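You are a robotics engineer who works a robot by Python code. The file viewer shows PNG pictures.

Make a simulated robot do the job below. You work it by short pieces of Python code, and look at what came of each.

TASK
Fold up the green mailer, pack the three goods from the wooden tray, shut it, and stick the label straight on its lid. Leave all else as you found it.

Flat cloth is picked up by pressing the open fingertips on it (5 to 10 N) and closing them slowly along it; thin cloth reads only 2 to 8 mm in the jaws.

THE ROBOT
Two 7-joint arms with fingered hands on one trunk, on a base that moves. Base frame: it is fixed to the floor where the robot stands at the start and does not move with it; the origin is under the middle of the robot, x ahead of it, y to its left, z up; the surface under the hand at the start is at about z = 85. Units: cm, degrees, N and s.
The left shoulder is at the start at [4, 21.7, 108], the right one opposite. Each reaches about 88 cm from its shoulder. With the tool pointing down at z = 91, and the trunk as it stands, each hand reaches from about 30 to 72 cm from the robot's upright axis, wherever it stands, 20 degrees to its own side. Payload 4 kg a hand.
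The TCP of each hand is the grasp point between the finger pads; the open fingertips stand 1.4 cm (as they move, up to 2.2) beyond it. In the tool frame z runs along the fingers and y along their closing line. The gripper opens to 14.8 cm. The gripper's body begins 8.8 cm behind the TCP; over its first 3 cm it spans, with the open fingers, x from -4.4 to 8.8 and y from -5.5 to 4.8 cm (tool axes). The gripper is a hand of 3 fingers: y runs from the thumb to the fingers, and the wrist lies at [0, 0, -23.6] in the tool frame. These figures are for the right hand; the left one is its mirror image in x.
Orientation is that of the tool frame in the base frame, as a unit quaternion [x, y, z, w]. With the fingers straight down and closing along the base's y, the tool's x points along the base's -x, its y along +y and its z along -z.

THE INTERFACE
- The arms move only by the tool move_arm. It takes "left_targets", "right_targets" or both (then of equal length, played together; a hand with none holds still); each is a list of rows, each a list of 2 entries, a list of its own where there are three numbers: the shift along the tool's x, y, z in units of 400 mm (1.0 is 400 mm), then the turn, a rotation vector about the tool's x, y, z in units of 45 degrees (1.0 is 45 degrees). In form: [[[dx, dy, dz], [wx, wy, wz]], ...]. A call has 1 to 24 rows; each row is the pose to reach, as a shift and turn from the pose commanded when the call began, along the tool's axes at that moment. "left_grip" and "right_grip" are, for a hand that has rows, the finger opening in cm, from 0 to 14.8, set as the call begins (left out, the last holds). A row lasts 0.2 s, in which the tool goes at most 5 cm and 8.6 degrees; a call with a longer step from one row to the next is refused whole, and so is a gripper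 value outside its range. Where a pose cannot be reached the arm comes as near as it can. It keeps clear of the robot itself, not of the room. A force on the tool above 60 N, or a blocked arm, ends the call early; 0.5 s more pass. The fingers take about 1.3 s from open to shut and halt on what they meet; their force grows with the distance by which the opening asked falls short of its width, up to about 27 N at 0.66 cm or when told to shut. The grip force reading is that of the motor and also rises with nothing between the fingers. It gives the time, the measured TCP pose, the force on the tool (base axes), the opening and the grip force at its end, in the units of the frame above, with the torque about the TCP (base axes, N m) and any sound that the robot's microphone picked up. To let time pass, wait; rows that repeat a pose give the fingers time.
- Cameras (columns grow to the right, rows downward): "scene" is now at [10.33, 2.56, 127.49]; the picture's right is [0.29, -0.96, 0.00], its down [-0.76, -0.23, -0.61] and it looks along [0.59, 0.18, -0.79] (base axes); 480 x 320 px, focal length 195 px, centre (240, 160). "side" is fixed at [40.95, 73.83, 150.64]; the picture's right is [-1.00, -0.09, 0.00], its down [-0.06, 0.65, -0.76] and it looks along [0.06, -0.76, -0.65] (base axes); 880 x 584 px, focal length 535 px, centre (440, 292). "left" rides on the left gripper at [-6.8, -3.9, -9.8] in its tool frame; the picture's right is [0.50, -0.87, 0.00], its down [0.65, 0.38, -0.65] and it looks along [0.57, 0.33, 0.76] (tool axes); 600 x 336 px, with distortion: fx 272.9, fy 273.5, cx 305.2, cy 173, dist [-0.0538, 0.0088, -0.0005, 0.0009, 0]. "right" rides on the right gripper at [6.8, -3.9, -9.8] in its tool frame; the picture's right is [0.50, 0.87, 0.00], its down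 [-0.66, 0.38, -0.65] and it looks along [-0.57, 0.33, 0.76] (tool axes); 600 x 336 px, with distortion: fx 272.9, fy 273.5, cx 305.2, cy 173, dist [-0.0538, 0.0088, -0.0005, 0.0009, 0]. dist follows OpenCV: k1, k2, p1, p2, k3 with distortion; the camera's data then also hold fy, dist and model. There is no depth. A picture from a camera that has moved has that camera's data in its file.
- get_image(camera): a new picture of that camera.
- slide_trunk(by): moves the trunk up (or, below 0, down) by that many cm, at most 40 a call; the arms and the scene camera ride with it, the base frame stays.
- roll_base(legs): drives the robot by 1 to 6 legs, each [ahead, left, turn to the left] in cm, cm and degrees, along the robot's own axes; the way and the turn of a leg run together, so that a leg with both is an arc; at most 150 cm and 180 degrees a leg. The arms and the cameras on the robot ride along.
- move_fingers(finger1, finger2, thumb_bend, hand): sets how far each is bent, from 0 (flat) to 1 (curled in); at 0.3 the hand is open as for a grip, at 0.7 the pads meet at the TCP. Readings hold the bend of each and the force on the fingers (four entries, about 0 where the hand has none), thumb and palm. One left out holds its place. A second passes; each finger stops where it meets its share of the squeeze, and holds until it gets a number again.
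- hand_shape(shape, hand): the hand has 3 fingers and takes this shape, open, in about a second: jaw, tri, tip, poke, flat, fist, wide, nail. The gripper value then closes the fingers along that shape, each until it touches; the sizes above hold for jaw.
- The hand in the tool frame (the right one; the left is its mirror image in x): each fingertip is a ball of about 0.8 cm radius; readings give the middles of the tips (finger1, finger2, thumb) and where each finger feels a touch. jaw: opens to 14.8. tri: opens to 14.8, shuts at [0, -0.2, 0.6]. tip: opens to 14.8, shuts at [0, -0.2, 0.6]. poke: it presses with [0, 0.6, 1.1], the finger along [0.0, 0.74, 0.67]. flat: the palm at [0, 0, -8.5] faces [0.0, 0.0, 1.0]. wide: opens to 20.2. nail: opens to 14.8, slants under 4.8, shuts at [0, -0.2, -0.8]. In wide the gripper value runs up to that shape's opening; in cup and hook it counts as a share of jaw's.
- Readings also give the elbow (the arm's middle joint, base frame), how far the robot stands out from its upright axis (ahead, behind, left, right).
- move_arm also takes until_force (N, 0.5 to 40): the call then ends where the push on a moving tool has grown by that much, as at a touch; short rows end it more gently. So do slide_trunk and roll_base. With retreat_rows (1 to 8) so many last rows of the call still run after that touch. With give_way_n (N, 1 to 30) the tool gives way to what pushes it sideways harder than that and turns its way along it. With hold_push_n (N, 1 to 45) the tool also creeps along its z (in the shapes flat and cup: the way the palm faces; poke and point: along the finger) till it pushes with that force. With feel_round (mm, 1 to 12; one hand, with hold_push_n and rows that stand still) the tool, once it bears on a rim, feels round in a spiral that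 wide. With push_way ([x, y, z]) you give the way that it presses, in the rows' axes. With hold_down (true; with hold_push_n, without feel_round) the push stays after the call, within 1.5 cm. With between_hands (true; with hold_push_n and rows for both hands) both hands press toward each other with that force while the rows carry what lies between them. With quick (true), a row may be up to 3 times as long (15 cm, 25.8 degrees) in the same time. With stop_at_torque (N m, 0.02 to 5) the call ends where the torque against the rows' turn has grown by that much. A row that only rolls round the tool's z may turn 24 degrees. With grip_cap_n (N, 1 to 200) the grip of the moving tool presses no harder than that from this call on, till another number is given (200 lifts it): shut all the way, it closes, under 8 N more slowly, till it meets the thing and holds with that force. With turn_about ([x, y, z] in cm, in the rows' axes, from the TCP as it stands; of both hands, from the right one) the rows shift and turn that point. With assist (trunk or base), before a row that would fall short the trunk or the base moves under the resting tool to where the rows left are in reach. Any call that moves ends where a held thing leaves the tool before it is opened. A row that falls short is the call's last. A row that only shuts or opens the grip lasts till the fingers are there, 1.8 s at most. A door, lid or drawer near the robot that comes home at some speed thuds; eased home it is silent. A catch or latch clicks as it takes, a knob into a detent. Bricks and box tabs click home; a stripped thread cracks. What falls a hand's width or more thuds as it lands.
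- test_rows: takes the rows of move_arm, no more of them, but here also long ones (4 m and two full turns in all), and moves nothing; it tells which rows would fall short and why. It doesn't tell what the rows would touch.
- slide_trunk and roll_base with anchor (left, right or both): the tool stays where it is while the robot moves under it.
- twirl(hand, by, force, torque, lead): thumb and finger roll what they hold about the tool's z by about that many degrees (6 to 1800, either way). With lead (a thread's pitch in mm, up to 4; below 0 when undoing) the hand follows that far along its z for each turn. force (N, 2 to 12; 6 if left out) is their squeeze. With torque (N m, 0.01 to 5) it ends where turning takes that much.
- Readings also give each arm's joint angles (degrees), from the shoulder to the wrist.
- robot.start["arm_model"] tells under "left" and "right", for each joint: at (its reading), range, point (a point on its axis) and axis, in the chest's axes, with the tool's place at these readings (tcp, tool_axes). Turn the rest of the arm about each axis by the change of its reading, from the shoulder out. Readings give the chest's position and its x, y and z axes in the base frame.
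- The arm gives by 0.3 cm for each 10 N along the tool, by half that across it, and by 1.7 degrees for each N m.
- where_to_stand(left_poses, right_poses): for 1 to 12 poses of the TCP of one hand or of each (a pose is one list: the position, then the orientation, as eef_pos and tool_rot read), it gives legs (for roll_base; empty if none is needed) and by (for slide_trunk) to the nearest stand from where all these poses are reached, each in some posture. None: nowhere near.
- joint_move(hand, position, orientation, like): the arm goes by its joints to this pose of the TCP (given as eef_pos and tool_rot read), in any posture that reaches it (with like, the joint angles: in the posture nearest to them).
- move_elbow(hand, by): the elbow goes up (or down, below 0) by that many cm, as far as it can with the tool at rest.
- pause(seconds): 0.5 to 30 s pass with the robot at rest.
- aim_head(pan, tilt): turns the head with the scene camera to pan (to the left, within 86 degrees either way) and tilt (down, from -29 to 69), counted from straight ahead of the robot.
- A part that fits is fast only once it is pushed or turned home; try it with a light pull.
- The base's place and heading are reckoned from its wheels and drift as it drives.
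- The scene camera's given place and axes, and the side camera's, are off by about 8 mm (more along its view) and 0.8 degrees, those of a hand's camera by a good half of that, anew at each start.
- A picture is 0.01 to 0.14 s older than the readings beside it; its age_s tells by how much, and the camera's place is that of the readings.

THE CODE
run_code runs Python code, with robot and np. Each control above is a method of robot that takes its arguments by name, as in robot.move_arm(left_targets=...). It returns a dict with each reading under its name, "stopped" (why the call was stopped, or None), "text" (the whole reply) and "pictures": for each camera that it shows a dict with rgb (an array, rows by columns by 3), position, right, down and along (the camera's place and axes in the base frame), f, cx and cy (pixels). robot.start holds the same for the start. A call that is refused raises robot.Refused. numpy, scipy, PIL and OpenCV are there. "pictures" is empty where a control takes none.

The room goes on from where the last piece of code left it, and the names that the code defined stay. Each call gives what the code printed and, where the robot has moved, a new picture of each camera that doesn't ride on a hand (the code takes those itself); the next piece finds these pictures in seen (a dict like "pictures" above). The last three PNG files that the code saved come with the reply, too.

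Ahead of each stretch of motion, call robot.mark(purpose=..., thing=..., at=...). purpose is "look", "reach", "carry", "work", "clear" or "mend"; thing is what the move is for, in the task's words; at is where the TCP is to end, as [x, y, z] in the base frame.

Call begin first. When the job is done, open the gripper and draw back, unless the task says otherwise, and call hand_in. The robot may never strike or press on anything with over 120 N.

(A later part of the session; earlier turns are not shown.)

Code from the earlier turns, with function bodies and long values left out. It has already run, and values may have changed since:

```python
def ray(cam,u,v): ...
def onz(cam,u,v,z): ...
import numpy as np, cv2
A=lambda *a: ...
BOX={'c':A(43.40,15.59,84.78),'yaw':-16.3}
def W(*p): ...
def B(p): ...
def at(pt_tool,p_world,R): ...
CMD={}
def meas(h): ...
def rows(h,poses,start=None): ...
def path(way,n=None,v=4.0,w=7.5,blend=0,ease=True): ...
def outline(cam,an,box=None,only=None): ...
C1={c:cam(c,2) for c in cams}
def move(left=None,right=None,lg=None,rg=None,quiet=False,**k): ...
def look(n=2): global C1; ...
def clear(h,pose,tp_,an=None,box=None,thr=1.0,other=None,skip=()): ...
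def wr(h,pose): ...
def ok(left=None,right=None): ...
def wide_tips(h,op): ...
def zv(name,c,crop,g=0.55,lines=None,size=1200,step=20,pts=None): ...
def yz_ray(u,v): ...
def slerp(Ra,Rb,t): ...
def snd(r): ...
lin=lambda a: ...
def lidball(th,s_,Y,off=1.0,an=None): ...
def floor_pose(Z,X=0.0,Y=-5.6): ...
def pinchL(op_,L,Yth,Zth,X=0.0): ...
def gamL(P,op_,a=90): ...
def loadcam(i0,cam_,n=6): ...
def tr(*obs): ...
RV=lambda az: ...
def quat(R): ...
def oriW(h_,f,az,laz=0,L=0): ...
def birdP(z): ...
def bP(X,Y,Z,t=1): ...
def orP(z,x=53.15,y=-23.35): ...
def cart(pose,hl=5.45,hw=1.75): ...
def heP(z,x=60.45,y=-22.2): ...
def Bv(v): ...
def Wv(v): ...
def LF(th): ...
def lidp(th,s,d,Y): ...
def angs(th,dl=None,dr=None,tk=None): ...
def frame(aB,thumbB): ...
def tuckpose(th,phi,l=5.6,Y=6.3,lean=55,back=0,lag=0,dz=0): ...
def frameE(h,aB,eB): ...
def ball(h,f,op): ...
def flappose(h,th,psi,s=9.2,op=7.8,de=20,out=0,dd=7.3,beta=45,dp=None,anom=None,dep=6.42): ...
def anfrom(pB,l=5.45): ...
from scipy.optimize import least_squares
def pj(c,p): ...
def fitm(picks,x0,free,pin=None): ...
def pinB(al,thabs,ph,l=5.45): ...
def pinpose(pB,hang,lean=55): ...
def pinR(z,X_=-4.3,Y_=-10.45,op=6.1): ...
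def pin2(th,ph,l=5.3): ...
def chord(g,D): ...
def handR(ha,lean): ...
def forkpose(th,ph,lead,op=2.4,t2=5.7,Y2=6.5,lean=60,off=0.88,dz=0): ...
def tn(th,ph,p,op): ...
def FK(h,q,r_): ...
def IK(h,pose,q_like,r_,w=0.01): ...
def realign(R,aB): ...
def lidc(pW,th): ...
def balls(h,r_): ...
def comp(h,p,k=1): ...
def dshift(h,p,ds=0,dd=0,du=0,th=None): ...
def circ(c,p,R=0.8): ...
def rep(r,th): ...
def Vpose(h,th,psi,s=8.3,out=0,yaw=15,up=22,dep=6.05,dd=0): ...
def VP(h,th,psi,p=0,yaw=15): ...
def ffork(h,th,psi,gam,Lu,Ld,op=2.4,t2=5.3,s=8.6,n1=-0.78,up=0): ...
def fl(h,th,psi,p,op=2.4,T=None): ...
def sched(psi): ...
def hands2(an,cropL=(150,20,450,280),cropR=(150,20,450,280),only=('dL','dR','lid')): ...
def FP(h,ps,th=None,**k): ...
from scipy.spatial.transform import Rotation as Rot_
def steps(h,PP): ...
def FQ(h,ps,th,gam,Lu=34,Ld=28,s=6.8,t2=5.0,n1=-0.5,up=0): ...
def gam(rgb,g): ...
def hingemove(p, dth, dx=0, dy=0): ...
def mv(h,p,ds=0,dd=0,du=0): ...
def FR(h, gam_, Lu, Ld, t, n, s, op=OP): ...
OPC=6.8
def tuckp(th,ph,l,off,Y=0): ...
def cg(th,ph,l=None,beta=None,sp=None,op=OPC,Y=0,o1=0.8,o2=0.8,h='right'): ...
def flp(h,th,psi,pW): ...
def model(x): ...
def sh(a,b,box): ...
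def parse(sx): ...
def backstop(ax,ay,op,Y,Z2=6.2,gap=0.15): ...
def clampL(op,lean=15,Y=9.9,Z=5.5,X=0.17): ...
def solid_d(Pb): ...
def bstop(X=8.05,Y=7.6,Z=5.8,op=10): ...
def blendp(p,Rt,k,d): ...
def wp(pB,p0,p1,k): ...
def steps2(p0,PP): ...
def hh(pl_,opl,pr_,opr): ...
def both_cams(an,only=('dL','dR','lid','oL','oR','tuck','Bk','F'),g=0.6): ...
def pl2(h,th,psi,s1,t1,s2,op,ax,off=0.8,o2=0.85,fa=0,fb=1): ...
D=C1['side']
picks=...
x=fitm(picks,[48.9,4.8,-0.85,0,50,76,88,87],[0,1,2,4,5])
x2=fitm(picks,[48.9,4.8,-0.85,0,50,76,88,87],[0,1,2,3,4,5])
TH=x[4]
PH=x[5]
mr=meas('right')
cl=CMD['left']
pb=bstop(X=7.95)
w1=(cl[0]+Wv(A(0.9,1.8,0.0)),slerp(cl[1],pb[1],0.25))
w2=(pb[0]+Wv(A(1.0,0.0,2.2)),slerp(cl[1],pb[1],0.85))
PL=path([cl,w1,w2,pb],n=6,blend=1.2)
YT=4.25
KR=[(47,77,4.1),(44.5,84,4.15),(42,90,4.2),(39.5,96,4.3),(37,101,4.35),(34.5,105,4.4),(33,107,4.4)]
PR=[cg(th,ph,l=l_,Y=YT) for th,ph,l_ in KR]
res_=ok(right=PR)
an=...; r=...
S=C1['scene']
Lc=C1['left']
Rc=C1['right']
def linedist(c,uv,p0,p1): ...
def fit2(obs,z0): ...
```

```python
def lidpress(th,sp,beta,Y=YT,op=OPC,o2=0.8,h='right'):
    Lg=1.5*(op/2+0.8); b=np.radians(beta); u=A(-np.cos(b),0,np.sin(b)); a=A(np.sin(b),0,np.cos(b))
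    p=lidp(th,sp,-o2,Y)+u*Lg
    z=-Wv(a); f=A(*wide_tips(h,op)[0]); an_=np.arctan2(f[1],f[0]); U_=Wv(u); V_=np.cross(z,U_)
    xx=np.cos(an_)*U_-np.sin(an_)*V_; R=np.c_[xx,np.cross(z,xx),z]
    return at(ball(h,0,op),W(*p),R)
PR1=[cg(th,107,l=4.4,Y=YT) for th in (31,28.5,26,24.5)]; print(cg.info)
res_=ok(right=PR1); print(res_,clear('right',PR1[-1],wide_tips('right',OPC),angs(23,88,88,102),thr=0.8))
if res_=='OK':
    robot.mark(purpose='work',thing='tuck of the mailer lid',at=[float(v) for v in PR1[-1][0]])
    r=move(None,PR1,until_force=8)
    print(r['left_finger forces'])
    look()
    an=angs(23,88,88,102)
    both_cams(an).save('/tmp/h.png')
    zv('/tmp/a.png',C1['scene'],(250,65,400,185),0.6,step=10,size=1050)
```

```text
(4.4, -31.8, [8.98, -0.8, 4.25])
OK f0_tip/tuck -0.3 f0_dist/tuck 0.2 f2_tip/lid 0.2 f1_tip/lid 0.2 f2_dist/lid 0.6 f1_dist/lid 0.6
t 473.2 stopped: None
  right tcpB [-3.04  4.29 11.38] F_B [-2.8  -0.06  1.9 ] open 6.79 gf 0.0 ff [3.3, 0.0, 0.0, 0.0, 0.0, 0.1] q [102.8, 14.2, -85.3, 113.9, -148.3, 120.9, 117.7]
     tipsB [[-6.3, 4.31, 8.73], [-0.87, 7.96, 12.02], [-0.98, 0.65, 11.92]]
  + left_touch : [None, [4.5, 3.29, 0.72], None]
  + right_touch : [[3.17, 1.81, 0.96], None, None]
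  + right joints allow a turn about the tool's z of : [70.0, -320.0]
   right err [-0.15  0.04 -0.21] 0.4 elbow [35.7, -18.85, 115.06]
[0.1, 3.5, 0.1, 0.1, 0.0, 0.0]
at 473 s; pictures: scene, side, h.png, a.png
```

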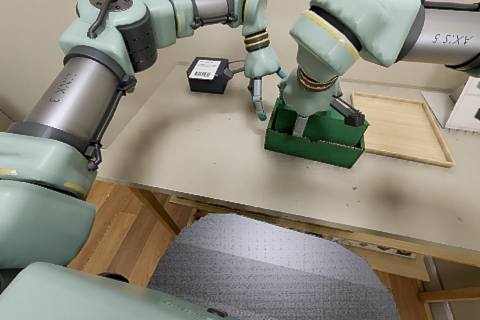

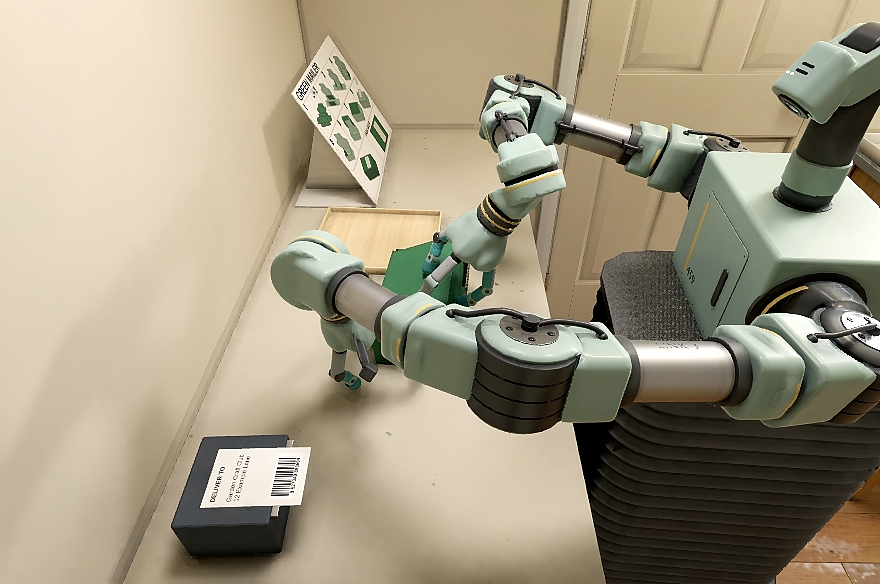

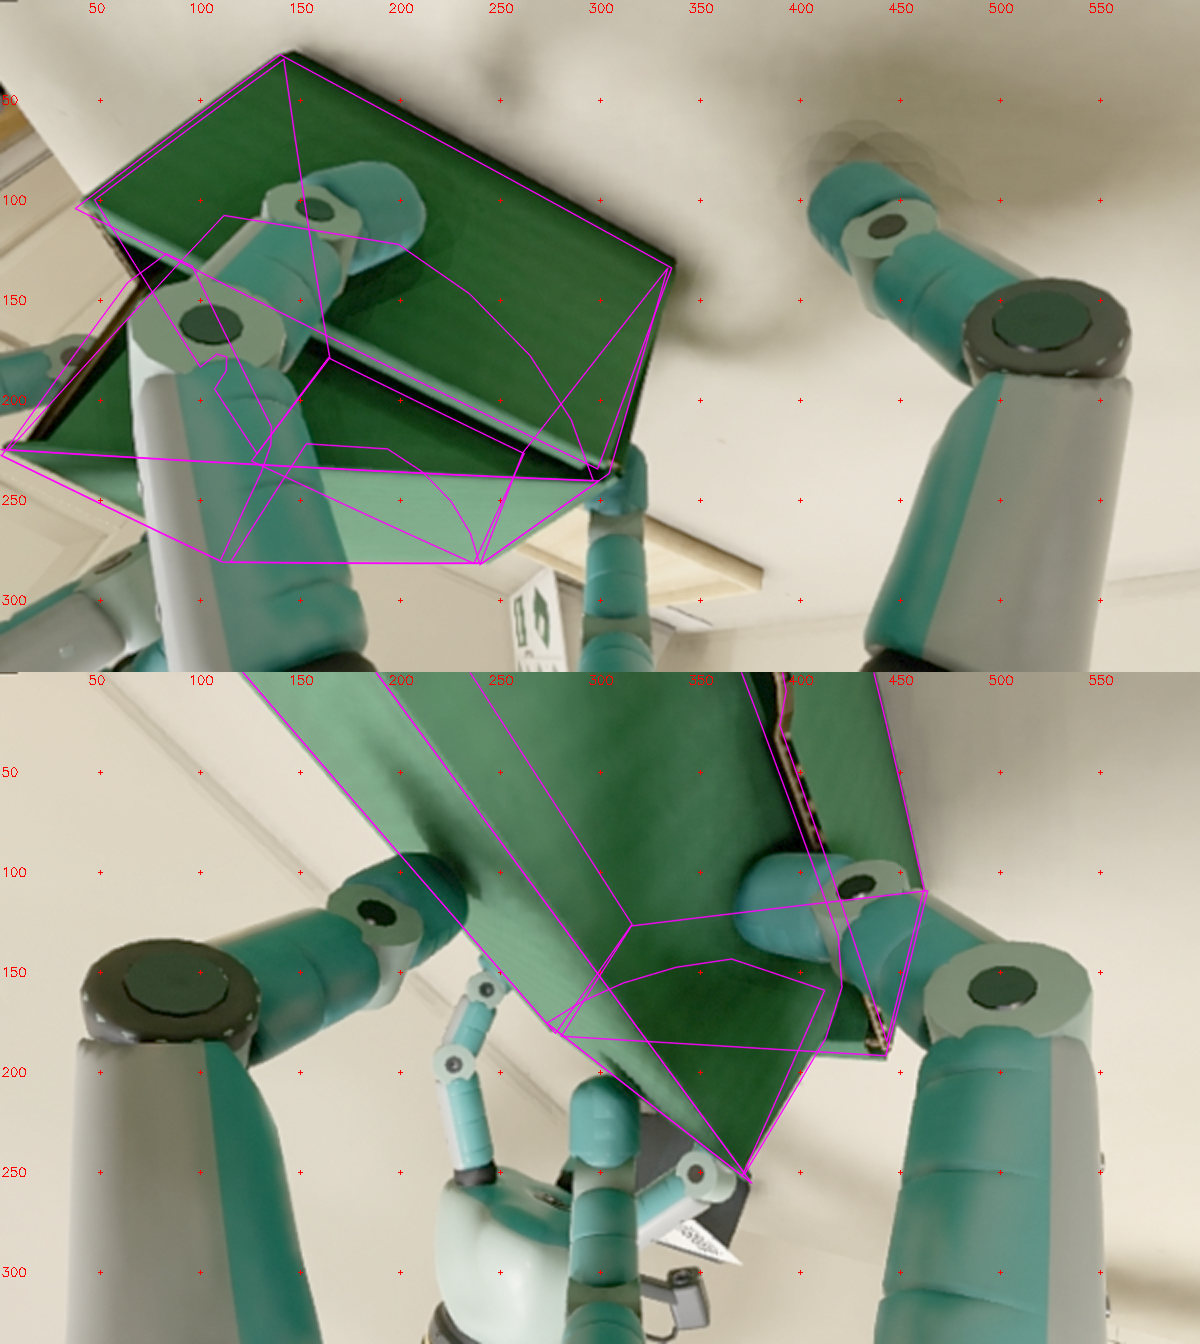

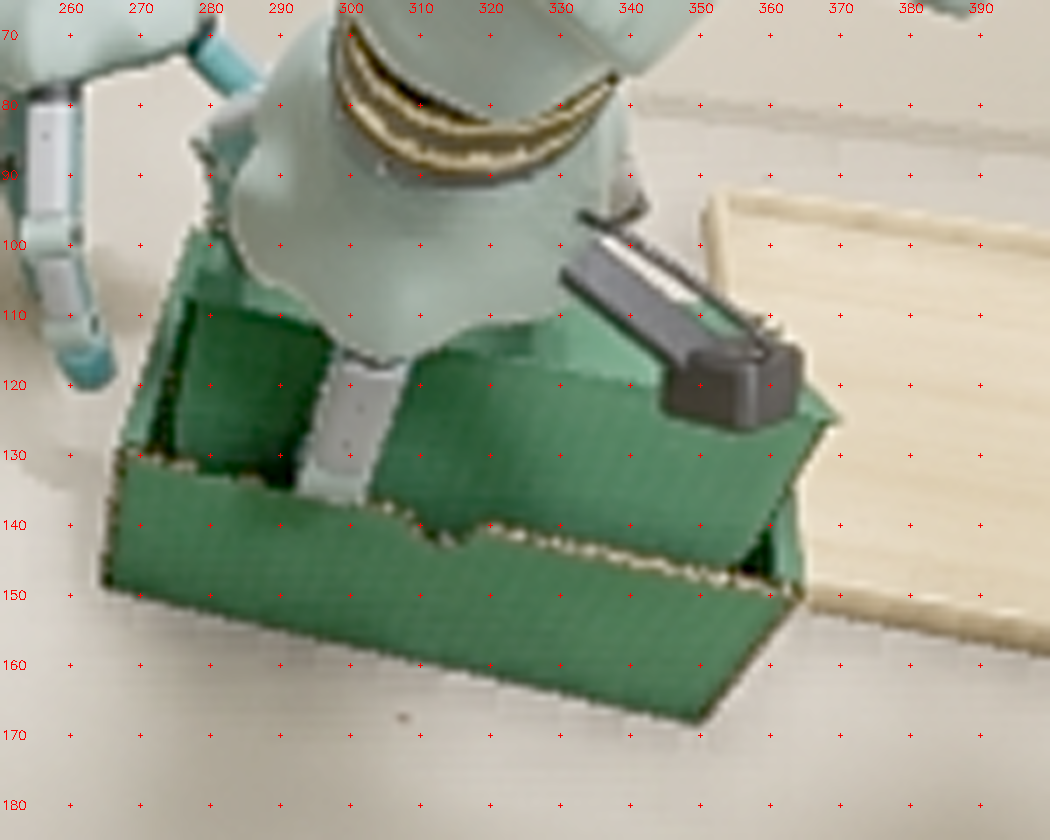

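```python
KK=[(21.5,9.0,-29),(19,9.1,-23),(16,9.2,-17),(12.5,9.3,-11),(9,9.4,-6),(5.5,9.5,-2),(2.5,9.5,1),(0,9.5,3),(-1.5,9.5,4),(-2.5,9.5,4)]
PR=[lidpress(*k) for k in KK]
for k,p in zip(KK,PR): print(k,B(p[0]+p[1]@ball('right',0,OPC)).round(2),clear('right',p,wide_tips('right',OPC),angs(k[0],88,88,84+max(k[0],0)*0.55),thr=0.5,skip=()),hh(meas('left'),10,p,OPC))
res_=ok(right=PR); print(res_,steps('right',PR))
if res_=='OK' and all(s[1]<8.55 for s in steps('right',PR)):
    robot.mark(purpose='work',thing='lid of the mailer',at=[float(v) for v in PR[-1][0]])
    r=move(None,PR,until_force=14)
    print(r['left_finger forces'],[B(b).round(2) for b in balls('right',r)], snd(r))
    look()
    both_cams(None).save('/tmp/h.png')
    zv('/tmp/a.png',C1['scene'],(250,65,400,185),0.6,step=10,size=1050)
```

```text
(21.5, 9.0, -29) [-6.39  4.25  8.49] f0_tip/tuck -0.4 f1_tip/lid -0.0 f2_tip/lid -0.0 f0_dist/tuck 0.1 f2_dist/lid 0.4 f1_dist/lid 0.4 5.4
(19, 9.1, -23) [-6.94  4.25  8.76] f1_tip/lid 0.0 f2_tip/lid 0.0 f0_tip/tuck 0.2 f1_dist/lid 0.4 f2_dist/lid 0.4 5.2
(16, 9.2, -17) [-7.45  4.25  8.96] f2_tip/lid 0.0 f1_tip/lid 0.0 f2_dist/lid 0.5 f1_dist/lid 0.5 5.1
(12.5, 9.3, -11) [-7.89  4.25  9.09] f1_tip/lid 0.1 f2_tip/lid 0.1 4.9
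(9, 9.4, -6) [-8.22  4.25  9.1 ] f2_tip/lid 0.1 f1_tip/lid 0.1 4.7
(5.5, 9.5, -2) [-8.48  4.25  8.99] f1_tip/lid 0.1 f2_tip/lid 0.1 4.5
(2.5, 9.5, 1) [-8.56  4.25  8.82] f1_tip/lid 0.1 f2_tip/lid 0.1 4.3
(0, 9.5, 3) [-8.59  4.25  8.63] f1_tip/lid 0.1 f2_tip/lid 0.1 f1_dist/lid 0.5 f2_dist/lid 0.5 4.2
(-1.5, 9.5, 4) [-8.6   4.25  8.49] f1_tip/lid 0.1 f2_tip/lid 0.1 f1_dist/lid 0.5 f2_dist/lid 0.5 4.1
(-2.5, 9.5, 4) [-8.61  4.25  8.32] f1_tip/lid 0.1 f2_tip/lid 0.1 f1_dist/lid 0.5 f2_dist/lid 0.5 4.0
OK [(0.39, 2.8), (0.29, 6.0), (0.32, 6.0), (0.37, 6.0), (0.4, 5.0), (0.44, 4.0), (0.38, 3.0), (0.34, 2.0), (0.21, 1.0), (0.17, 0.0)]
t 475.9 stopped: None
  right tcpB [-4.1   4.29  8.97] F_B [2.5  0.15 6.4 ] open 6.79 gf 0.1 ff [0.0, 6.2, 0.1, 0.1, 0.9, 0.0] q [98.4, 11.5, -82.0, 86.1, -122.8, 124.9, 93.8]
     tipsB [[-8.29, 4.3, 8.69], [-1.97, 7.98, 8.26], [-2.09, 0.67, 8.21]]
  + right_touch : [None, [-3.89, 1.71, 1.51], [-0.56, -4.62, 1.42]]
  + right joints allow a turn about the tool's z of : [100.0, -270.0]
   right err [0.26 0.04 0.07] 0.6 elbow [36.3, -16.74, 112.49]
['t: 475.9']
[0.0, 0.0, 0.0, 0.1, 0.0, 0.1] [array([-8.3 ,  4.3 ,  8.42]), array([-1.99,  7.98,  7.99]), array([-2.1 ,  0.67,  7.94])] None
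at 476 s; pictures: scene, side, h.png, a.png
```

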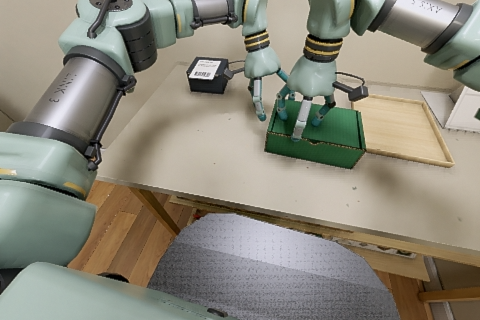

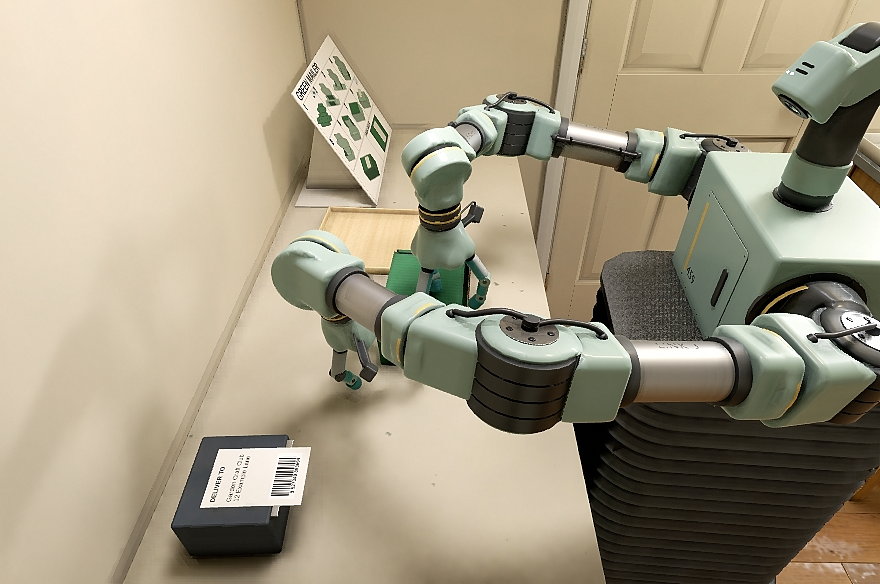

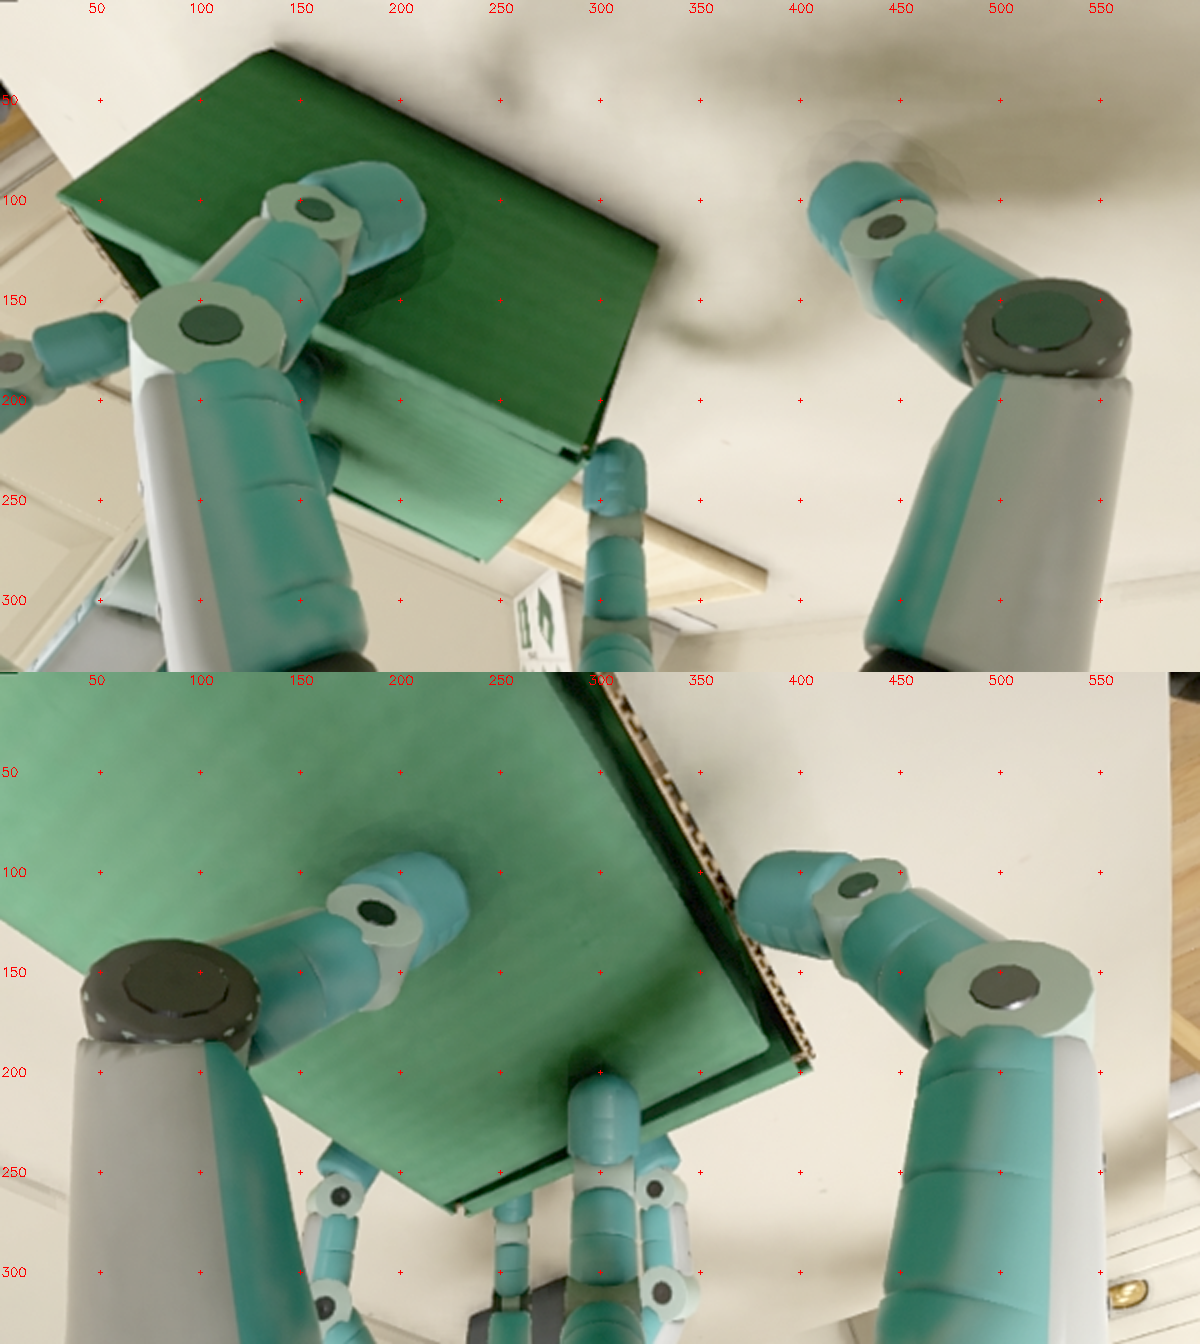

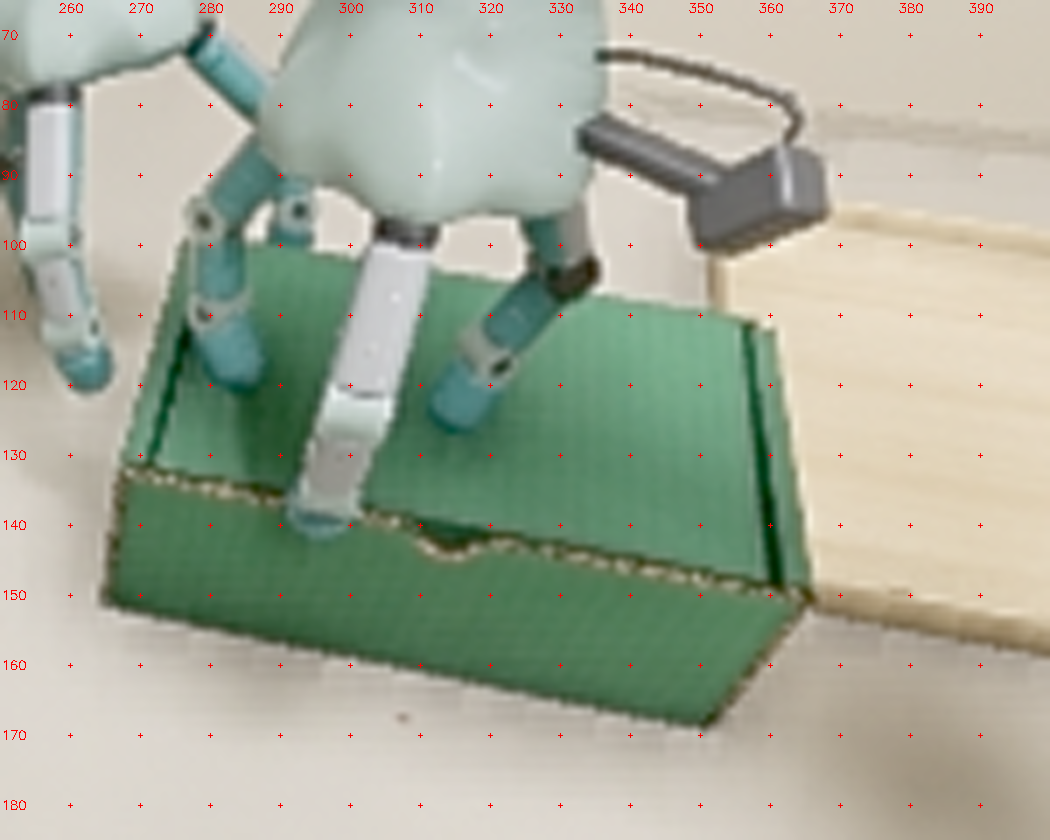

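```python
look(8)
D=C1['side']
zv('/tmp/a.png',D,(160,420,330,570),1.0,step=10,size=1100)
zv('/tmp/b.png',D,(285,30,405,210),0.9,step=20,size=1100)
zv('/tmp/c.png',C1['scene'],(175,45,245,105),1.0,step=10,size=1000)
import glob; print(sorted(glob.glob('/tmp/*'))[:60])
```

```text
['/tmp/a.png', '/tmp/a_hands.png', '/tmp/a_left.png', '/tmp/a_right.png', '/tmp/a_scene.png', '/tmp/a_side.png', '/tmp/b.png', '/tmp/c.png', '/tmp/h.png']
at 476 s; pictures: a.png, b.png, c.png
```

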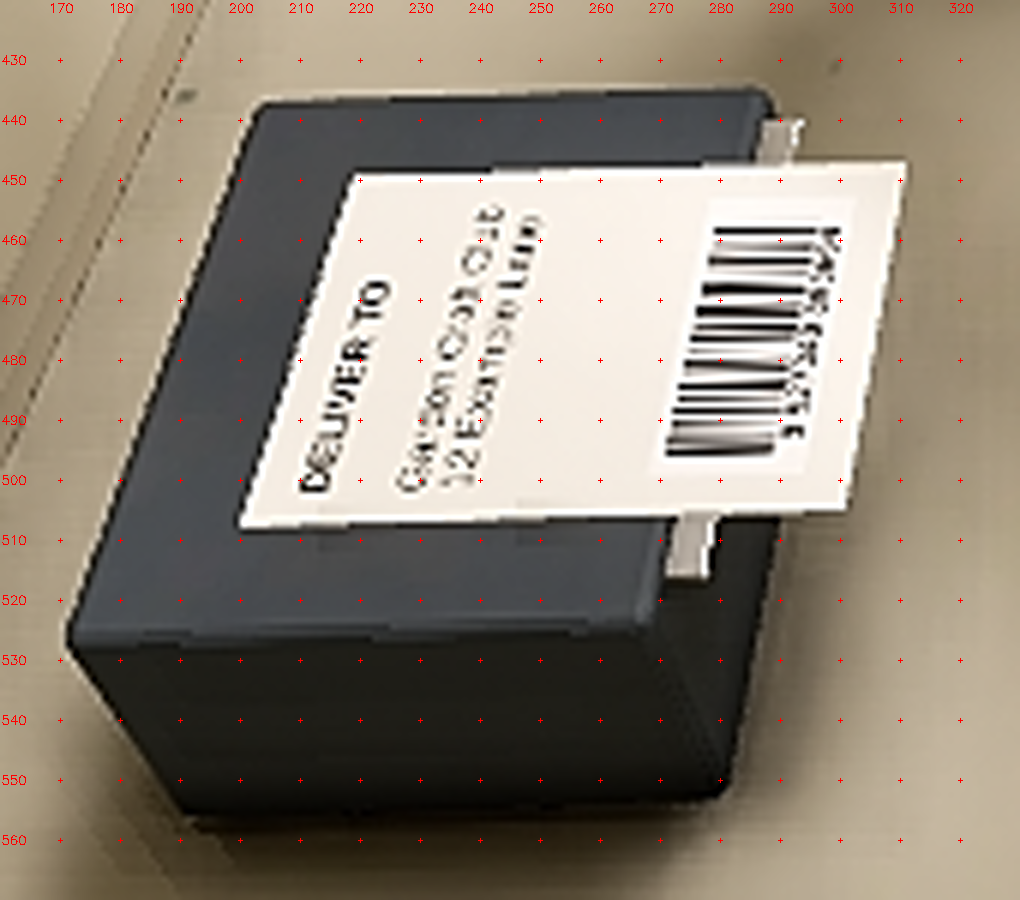

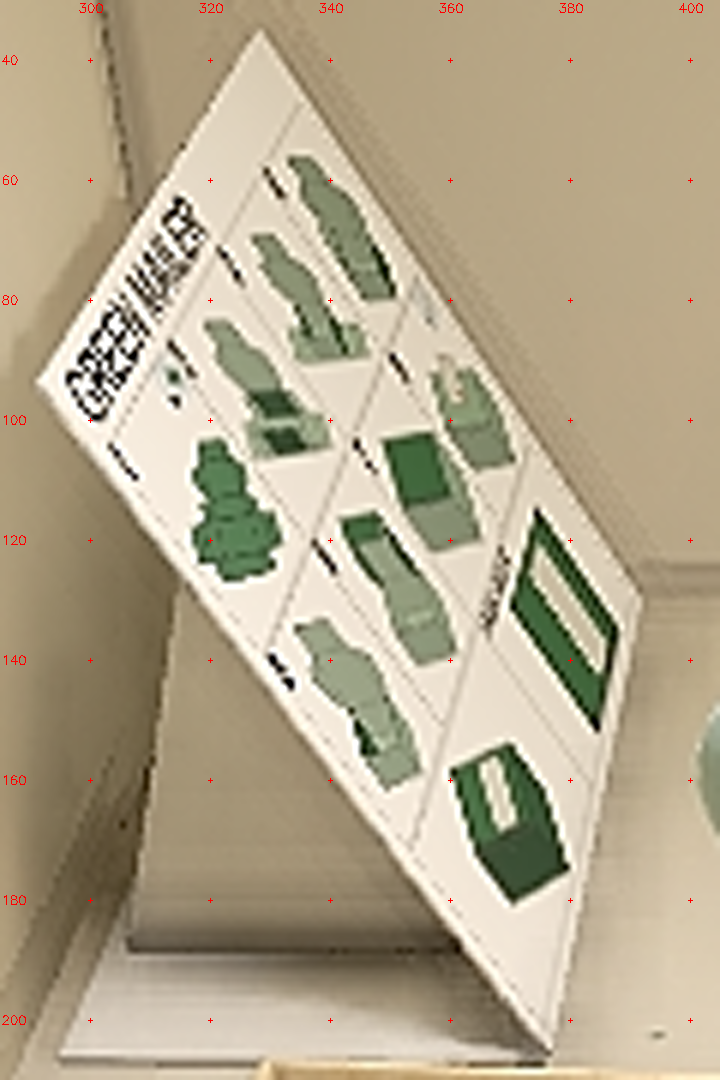

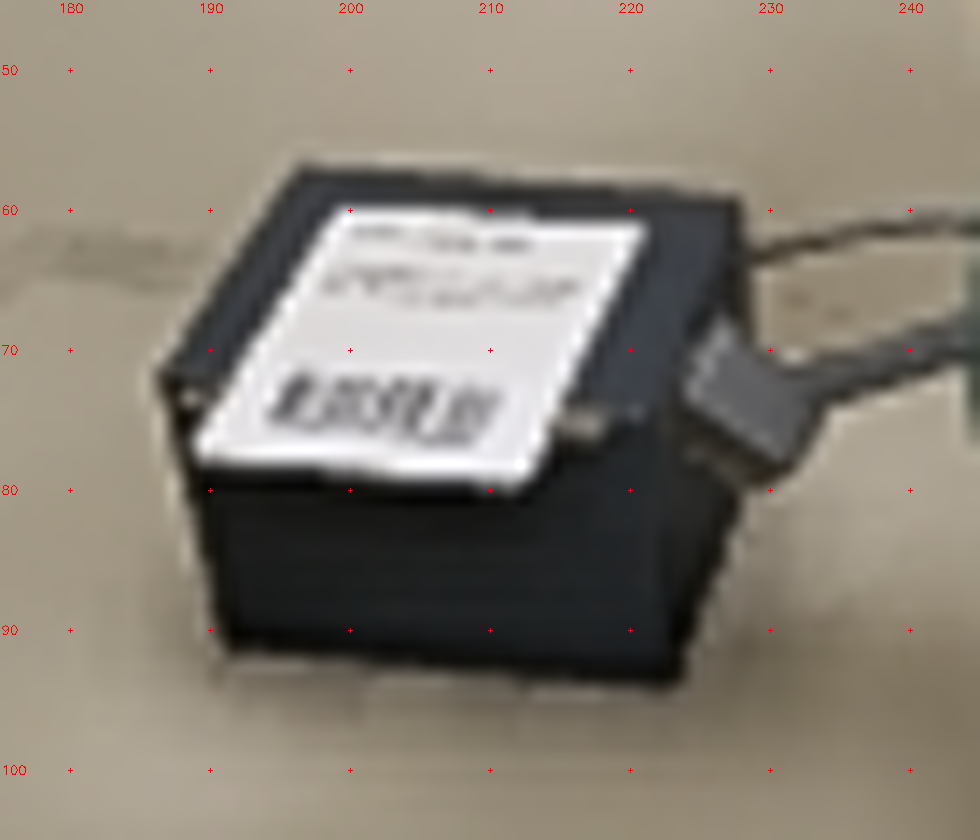

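```python
S=C1['scene']; D=C1['side']; Lc=C1['left']; Rc=C1['right']
picks=[(S,'ftopL',(267.2,131.6)),(S,'ftopR',(366,150.5)),(S,'fbotL',(264.7,151)),(S,'fbotR',(351,169)),(S,'btopR',(360.5,112.3)),(S,'btopL',(276,99)),
(Lc,'ftopL',(29,97)),(Lc,'btopL',(293,228)),(Lc,'fbotL',(135,24)),(Lc,'bbotL',(329,123)),(Rc,'ftopL',(406,198)),(Rc,'btopL',(232,272))]
x=fitm(picks,[48.9,4.8,-0.85,0,0,84,88,87],[0,1,2])
BOX['c']=A(x[0],x[1],85); BOX['yaw']=x[2]
LAB=np.array([(60.0,36.64),(59.08,44.33),(71.55,37.91),(70.59,45.75)])
for uv in [(311,447),(301,505),(218.5,449),(200,508)]: print(np.round(onz(D,*uv,92.15),2))
def pinchR(az,pitch,up=True):
    z=A(np.cos(np.radians(pitch))*np.cos(np.radians(az)),np.cos(np.radians(pitch))*np.sin(np.radians(az)),-np.sin(np.radians(pitch)))
    y=A(0,0,-1.0 if up else 1.0); y=y-z*(y@z); y/=np.linalg.norm(y); return np.c_[np.cross(y,z),y,z]
nearC=A(59.54,40.49,92.15); uL=A(np.cos(np.radians(6.7)),np.sin(np.radians(6.7)),0)
for up in (True,False):
  for dl in (0,-15,-30,-45):
    pk=at(A(0,-0.2,0.8),nearC+1.3*uL,pinchR(6.7+dl,12,up)); pc=at(A(0,-0.2,0.8),W(-3.7,0,9.8),pinchR(BOX['yaw']+dl,20,up))
    o=[]
    for p in (pk,pc):
        t=robot.test_rows(left_targets=rows('left',[p]))['text'].split('\n')[0]; o.append((round(wr('left',p),1),'OK' if 'short' not in t else t[35:190]))
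    print(up,dl,o)
```

```text
x [48.61  4.67  0.35  0.    0.   84.   88.   87.  ] res [0.1, 0.32, -0.36, 0.1, 0.07, 0.35, -0.17, 0.21, -0.14, -0.3, 0.22, -0.11, 0.27, -0.11, 0.05, -0.08, -0.11, -0.06, 0.19, 0.06, -0.1, -0.39, -0.11, -0.09]
[60.24 36.59 92.15]
[59.33 44.26 92.15]
[71.77 37.82 92.15]
[70.78 45.56 92.15]
True 0 [(np.float64(38.6), 'row 1: joint 5 at its end (1 is at the shoulder); short by 5.6 cm and 26.0 degrees; another posture of the arm reaches the last pose; with assist the robot'), (np.float64(34.0), 'row 1: the arm would meet the other arm; short by 13.6 cm and 79.0 degrees; another posture of the arm reaches the last pose; with assist the robot looks f')]
True -15 [(np.float64(40.3), 'row 1: joint 5 at its end (1 is at the shoulder); short by 5.9 cm and 27.0 degrees; another posture of the arm reaches the last pose; with assist the robot'), (np.float64(30.2), 'row 1: the arm would meet the other arm; short by 13.1 cm and 82.0 degrees; another posture of the arm reaches the last pose; with assist the robot looks f')]
True -30 [(np.float64(44.2), 'OK'), (np.float64(28.8), 'row 1: joint 5 at its end (1 is at the shoulder); short by 3.6 cm and 25.0 degrees; another posture of the arm reaches the last pose; with assist the robot')]
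True -45 [(np.float64(49.5), 'OK'), (np.float64(30.0), 'row 1: joint 5 at its end (1 is at the shoulder); short by 3.4 cm and 25.0 degrees; another posture of the arm reaches the last pose; with assist the robot')]
False 0 [(np.float64(38.6), 'row 1: joint 5, 7 at its end (1 is at the shoulder); short by 4.9 cm and 30.0 degrees; another posture of the arm reaches the last pose; with assist the ro'), (np.float64(34.0), 'row 1: joint 5, 7 at its end (1 is at the shoulder); short by 7.5 cm and 55.0 degrees; another posture of the arm reaches the last pose; with assist the ro')]
False -15 [(np.float64(40.3), 'OK'), (np.float64(30.3), 'OK')]
False -30 [(np.float64(44.2), 'OK'), (np.float64(28.8), 'OK')]
False -45 [(np.float64(49.4), 'OK'), (np.float64(30.1), 'OK')]
at 476 s; pictures: scene, side
```

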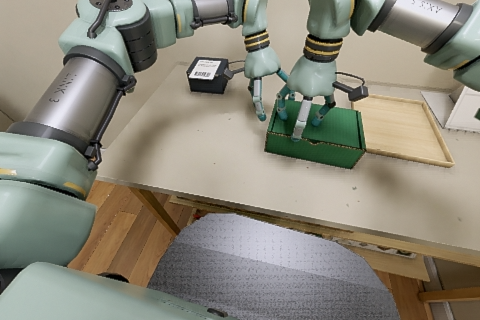

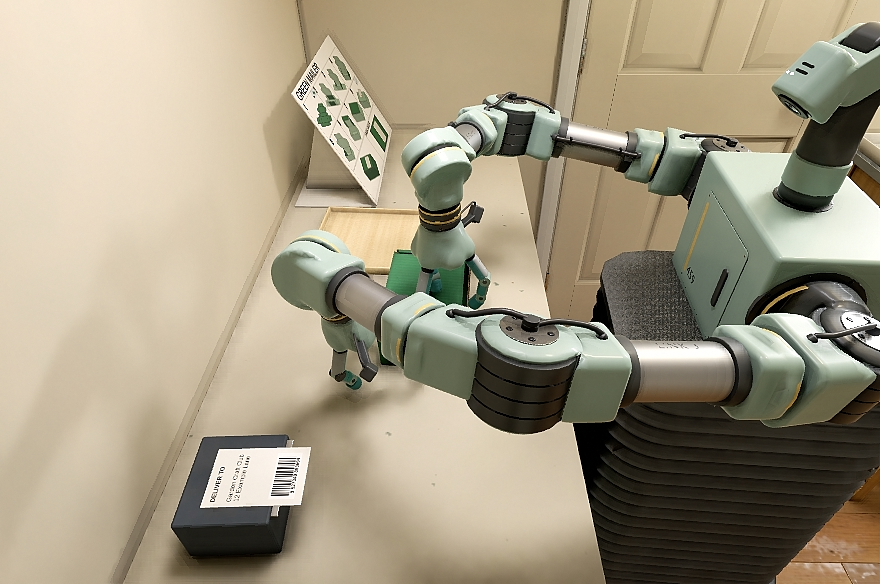

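```python
def hov(X=4.8,Y=0.0,Z=8.45,lean=25,op=OPC):
    """right thumb tip over the label's far end, the other two raised"""
    R0=lidpress(0,9.5,0)[1]; d=Wv(A(np.cos(np.radians(-60)),np.sin(np.radians(-60)),0)); axv=np.cross(A(0,0,1),d)
    R=Rot_.from_rotvec(np.radians(lean)*axv).as_matrix()@R0
    return at(ball('right',2,op),W(X,Y,Z),R)
cr=CMD['right']; cl=CMD['left']
pH=hov(Z=14.5); print(B(pH[0]).round(1),wr('right',pH),wr('right',hov()),ok(right=[pH]))
pk=at(A(0,-0.2,0.8),nearC+1.3*uL,pinchR(6.7-20,12,False))
PR=[(cr[0]+A(0,0,z_)+Wv(A(x_,0,0)),slerp(cr[1],pH[1],k)) for z_,x_,k in [(0.25,0,0),(0.7,0.05,0.0),(1.5,0.3,0.05),(2.8,1.0,0.15)]]
PL=[(cl[0]+Wv(A(*d)),slerp(cl[1],pk[1],k)) for d,k in [((0.3,0.4,0.5),0.005),((0.5,1.5,1.8),0.03),((0.4,3.4,3.6),0.075),((0,5.6,5.4),0.125)]]
print(steps('left',PL),steps('right',PR))
an=angs(0,88,88,84)
for p in PL: print(round(wr('left',p),1),clear('left',p,wide_tips('left',10),an,thr=0.8),hh(p,10,cr,OPC))
res_=ok(PL,PR); print(res_)
if res_=='OK' and all(s[1]<8.55 for s in steps('left',PL)):
    robot.mark(purpose='clear',thing='shut mailer',at=[float(v) for v in PR[-1][0]])
    r=move(PL,PR)
    look()
    both_cams(None).save('/tmp/h.png')
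    zv('/tmp/a.png',C1['scene'],(250,65,400,185),0.6,step=10,size=1050)
```

```text
[ 3.1  3.  17.1] 60.26139017181247 58.83624929953841 OK
[(0.71, 0.6), (1.71, 3.0), (2.62, 5.5), (2.87, 6.1)] [(0.25, 0.0), (0.45, 0.0), (0.84, 1.2), (1.48, 2.3)]
60.3  4.4
59.9  4.8
58.8  5.6
57.5  6.8
OK
t 478.0 stopped: None
  left tcpB [ 6.22 18.39 10.3 ] F_B [ 0.6 -0.1  0. ] open 9.95 gf 0.0 ff [0.1, 0.0, 0.1, 0.0, 0.1, 0.0] q [104.7, 33.1, -99.6, 69.9, -80.8, 95.4, 69.8]
     tipsB [[0.5, 17.84, 10.51], [9.5, 13.77, 11.72], [8.64, 22.6, 7.05]]
  right tcpB [-2.5   4.35 11.44] F_B [ 0.2 -0.3 -0.4] open 6.87 gf 0.1 ff [0.1, 0.1, 0.1, 0.1, 0.0, 0.0] q [100.1, 12.0, -80.6, 81.7, -119.9, 125.5, 89.7]
     tipsB [[-6.7, 4.49, 11.29], [-0.3, 8.01, 10.87], [-0.62, 0.72, 10.42]]
  + left joints allow a turn about the tool's z of : [240.0, -100.0]
  + right joints allow a turn about the tool's z of : [110.0, -260.0]
   left err [-0.3   0.05 -0.16] 0.2 elbow [31.88, 48.29, 114.53]
   right err [ 0.19 -0.03 -0.26] 0.4 elbow [35.89, -17.23, 114.05]
at 478 s; pictures: scene, side, h.png, a.png
```

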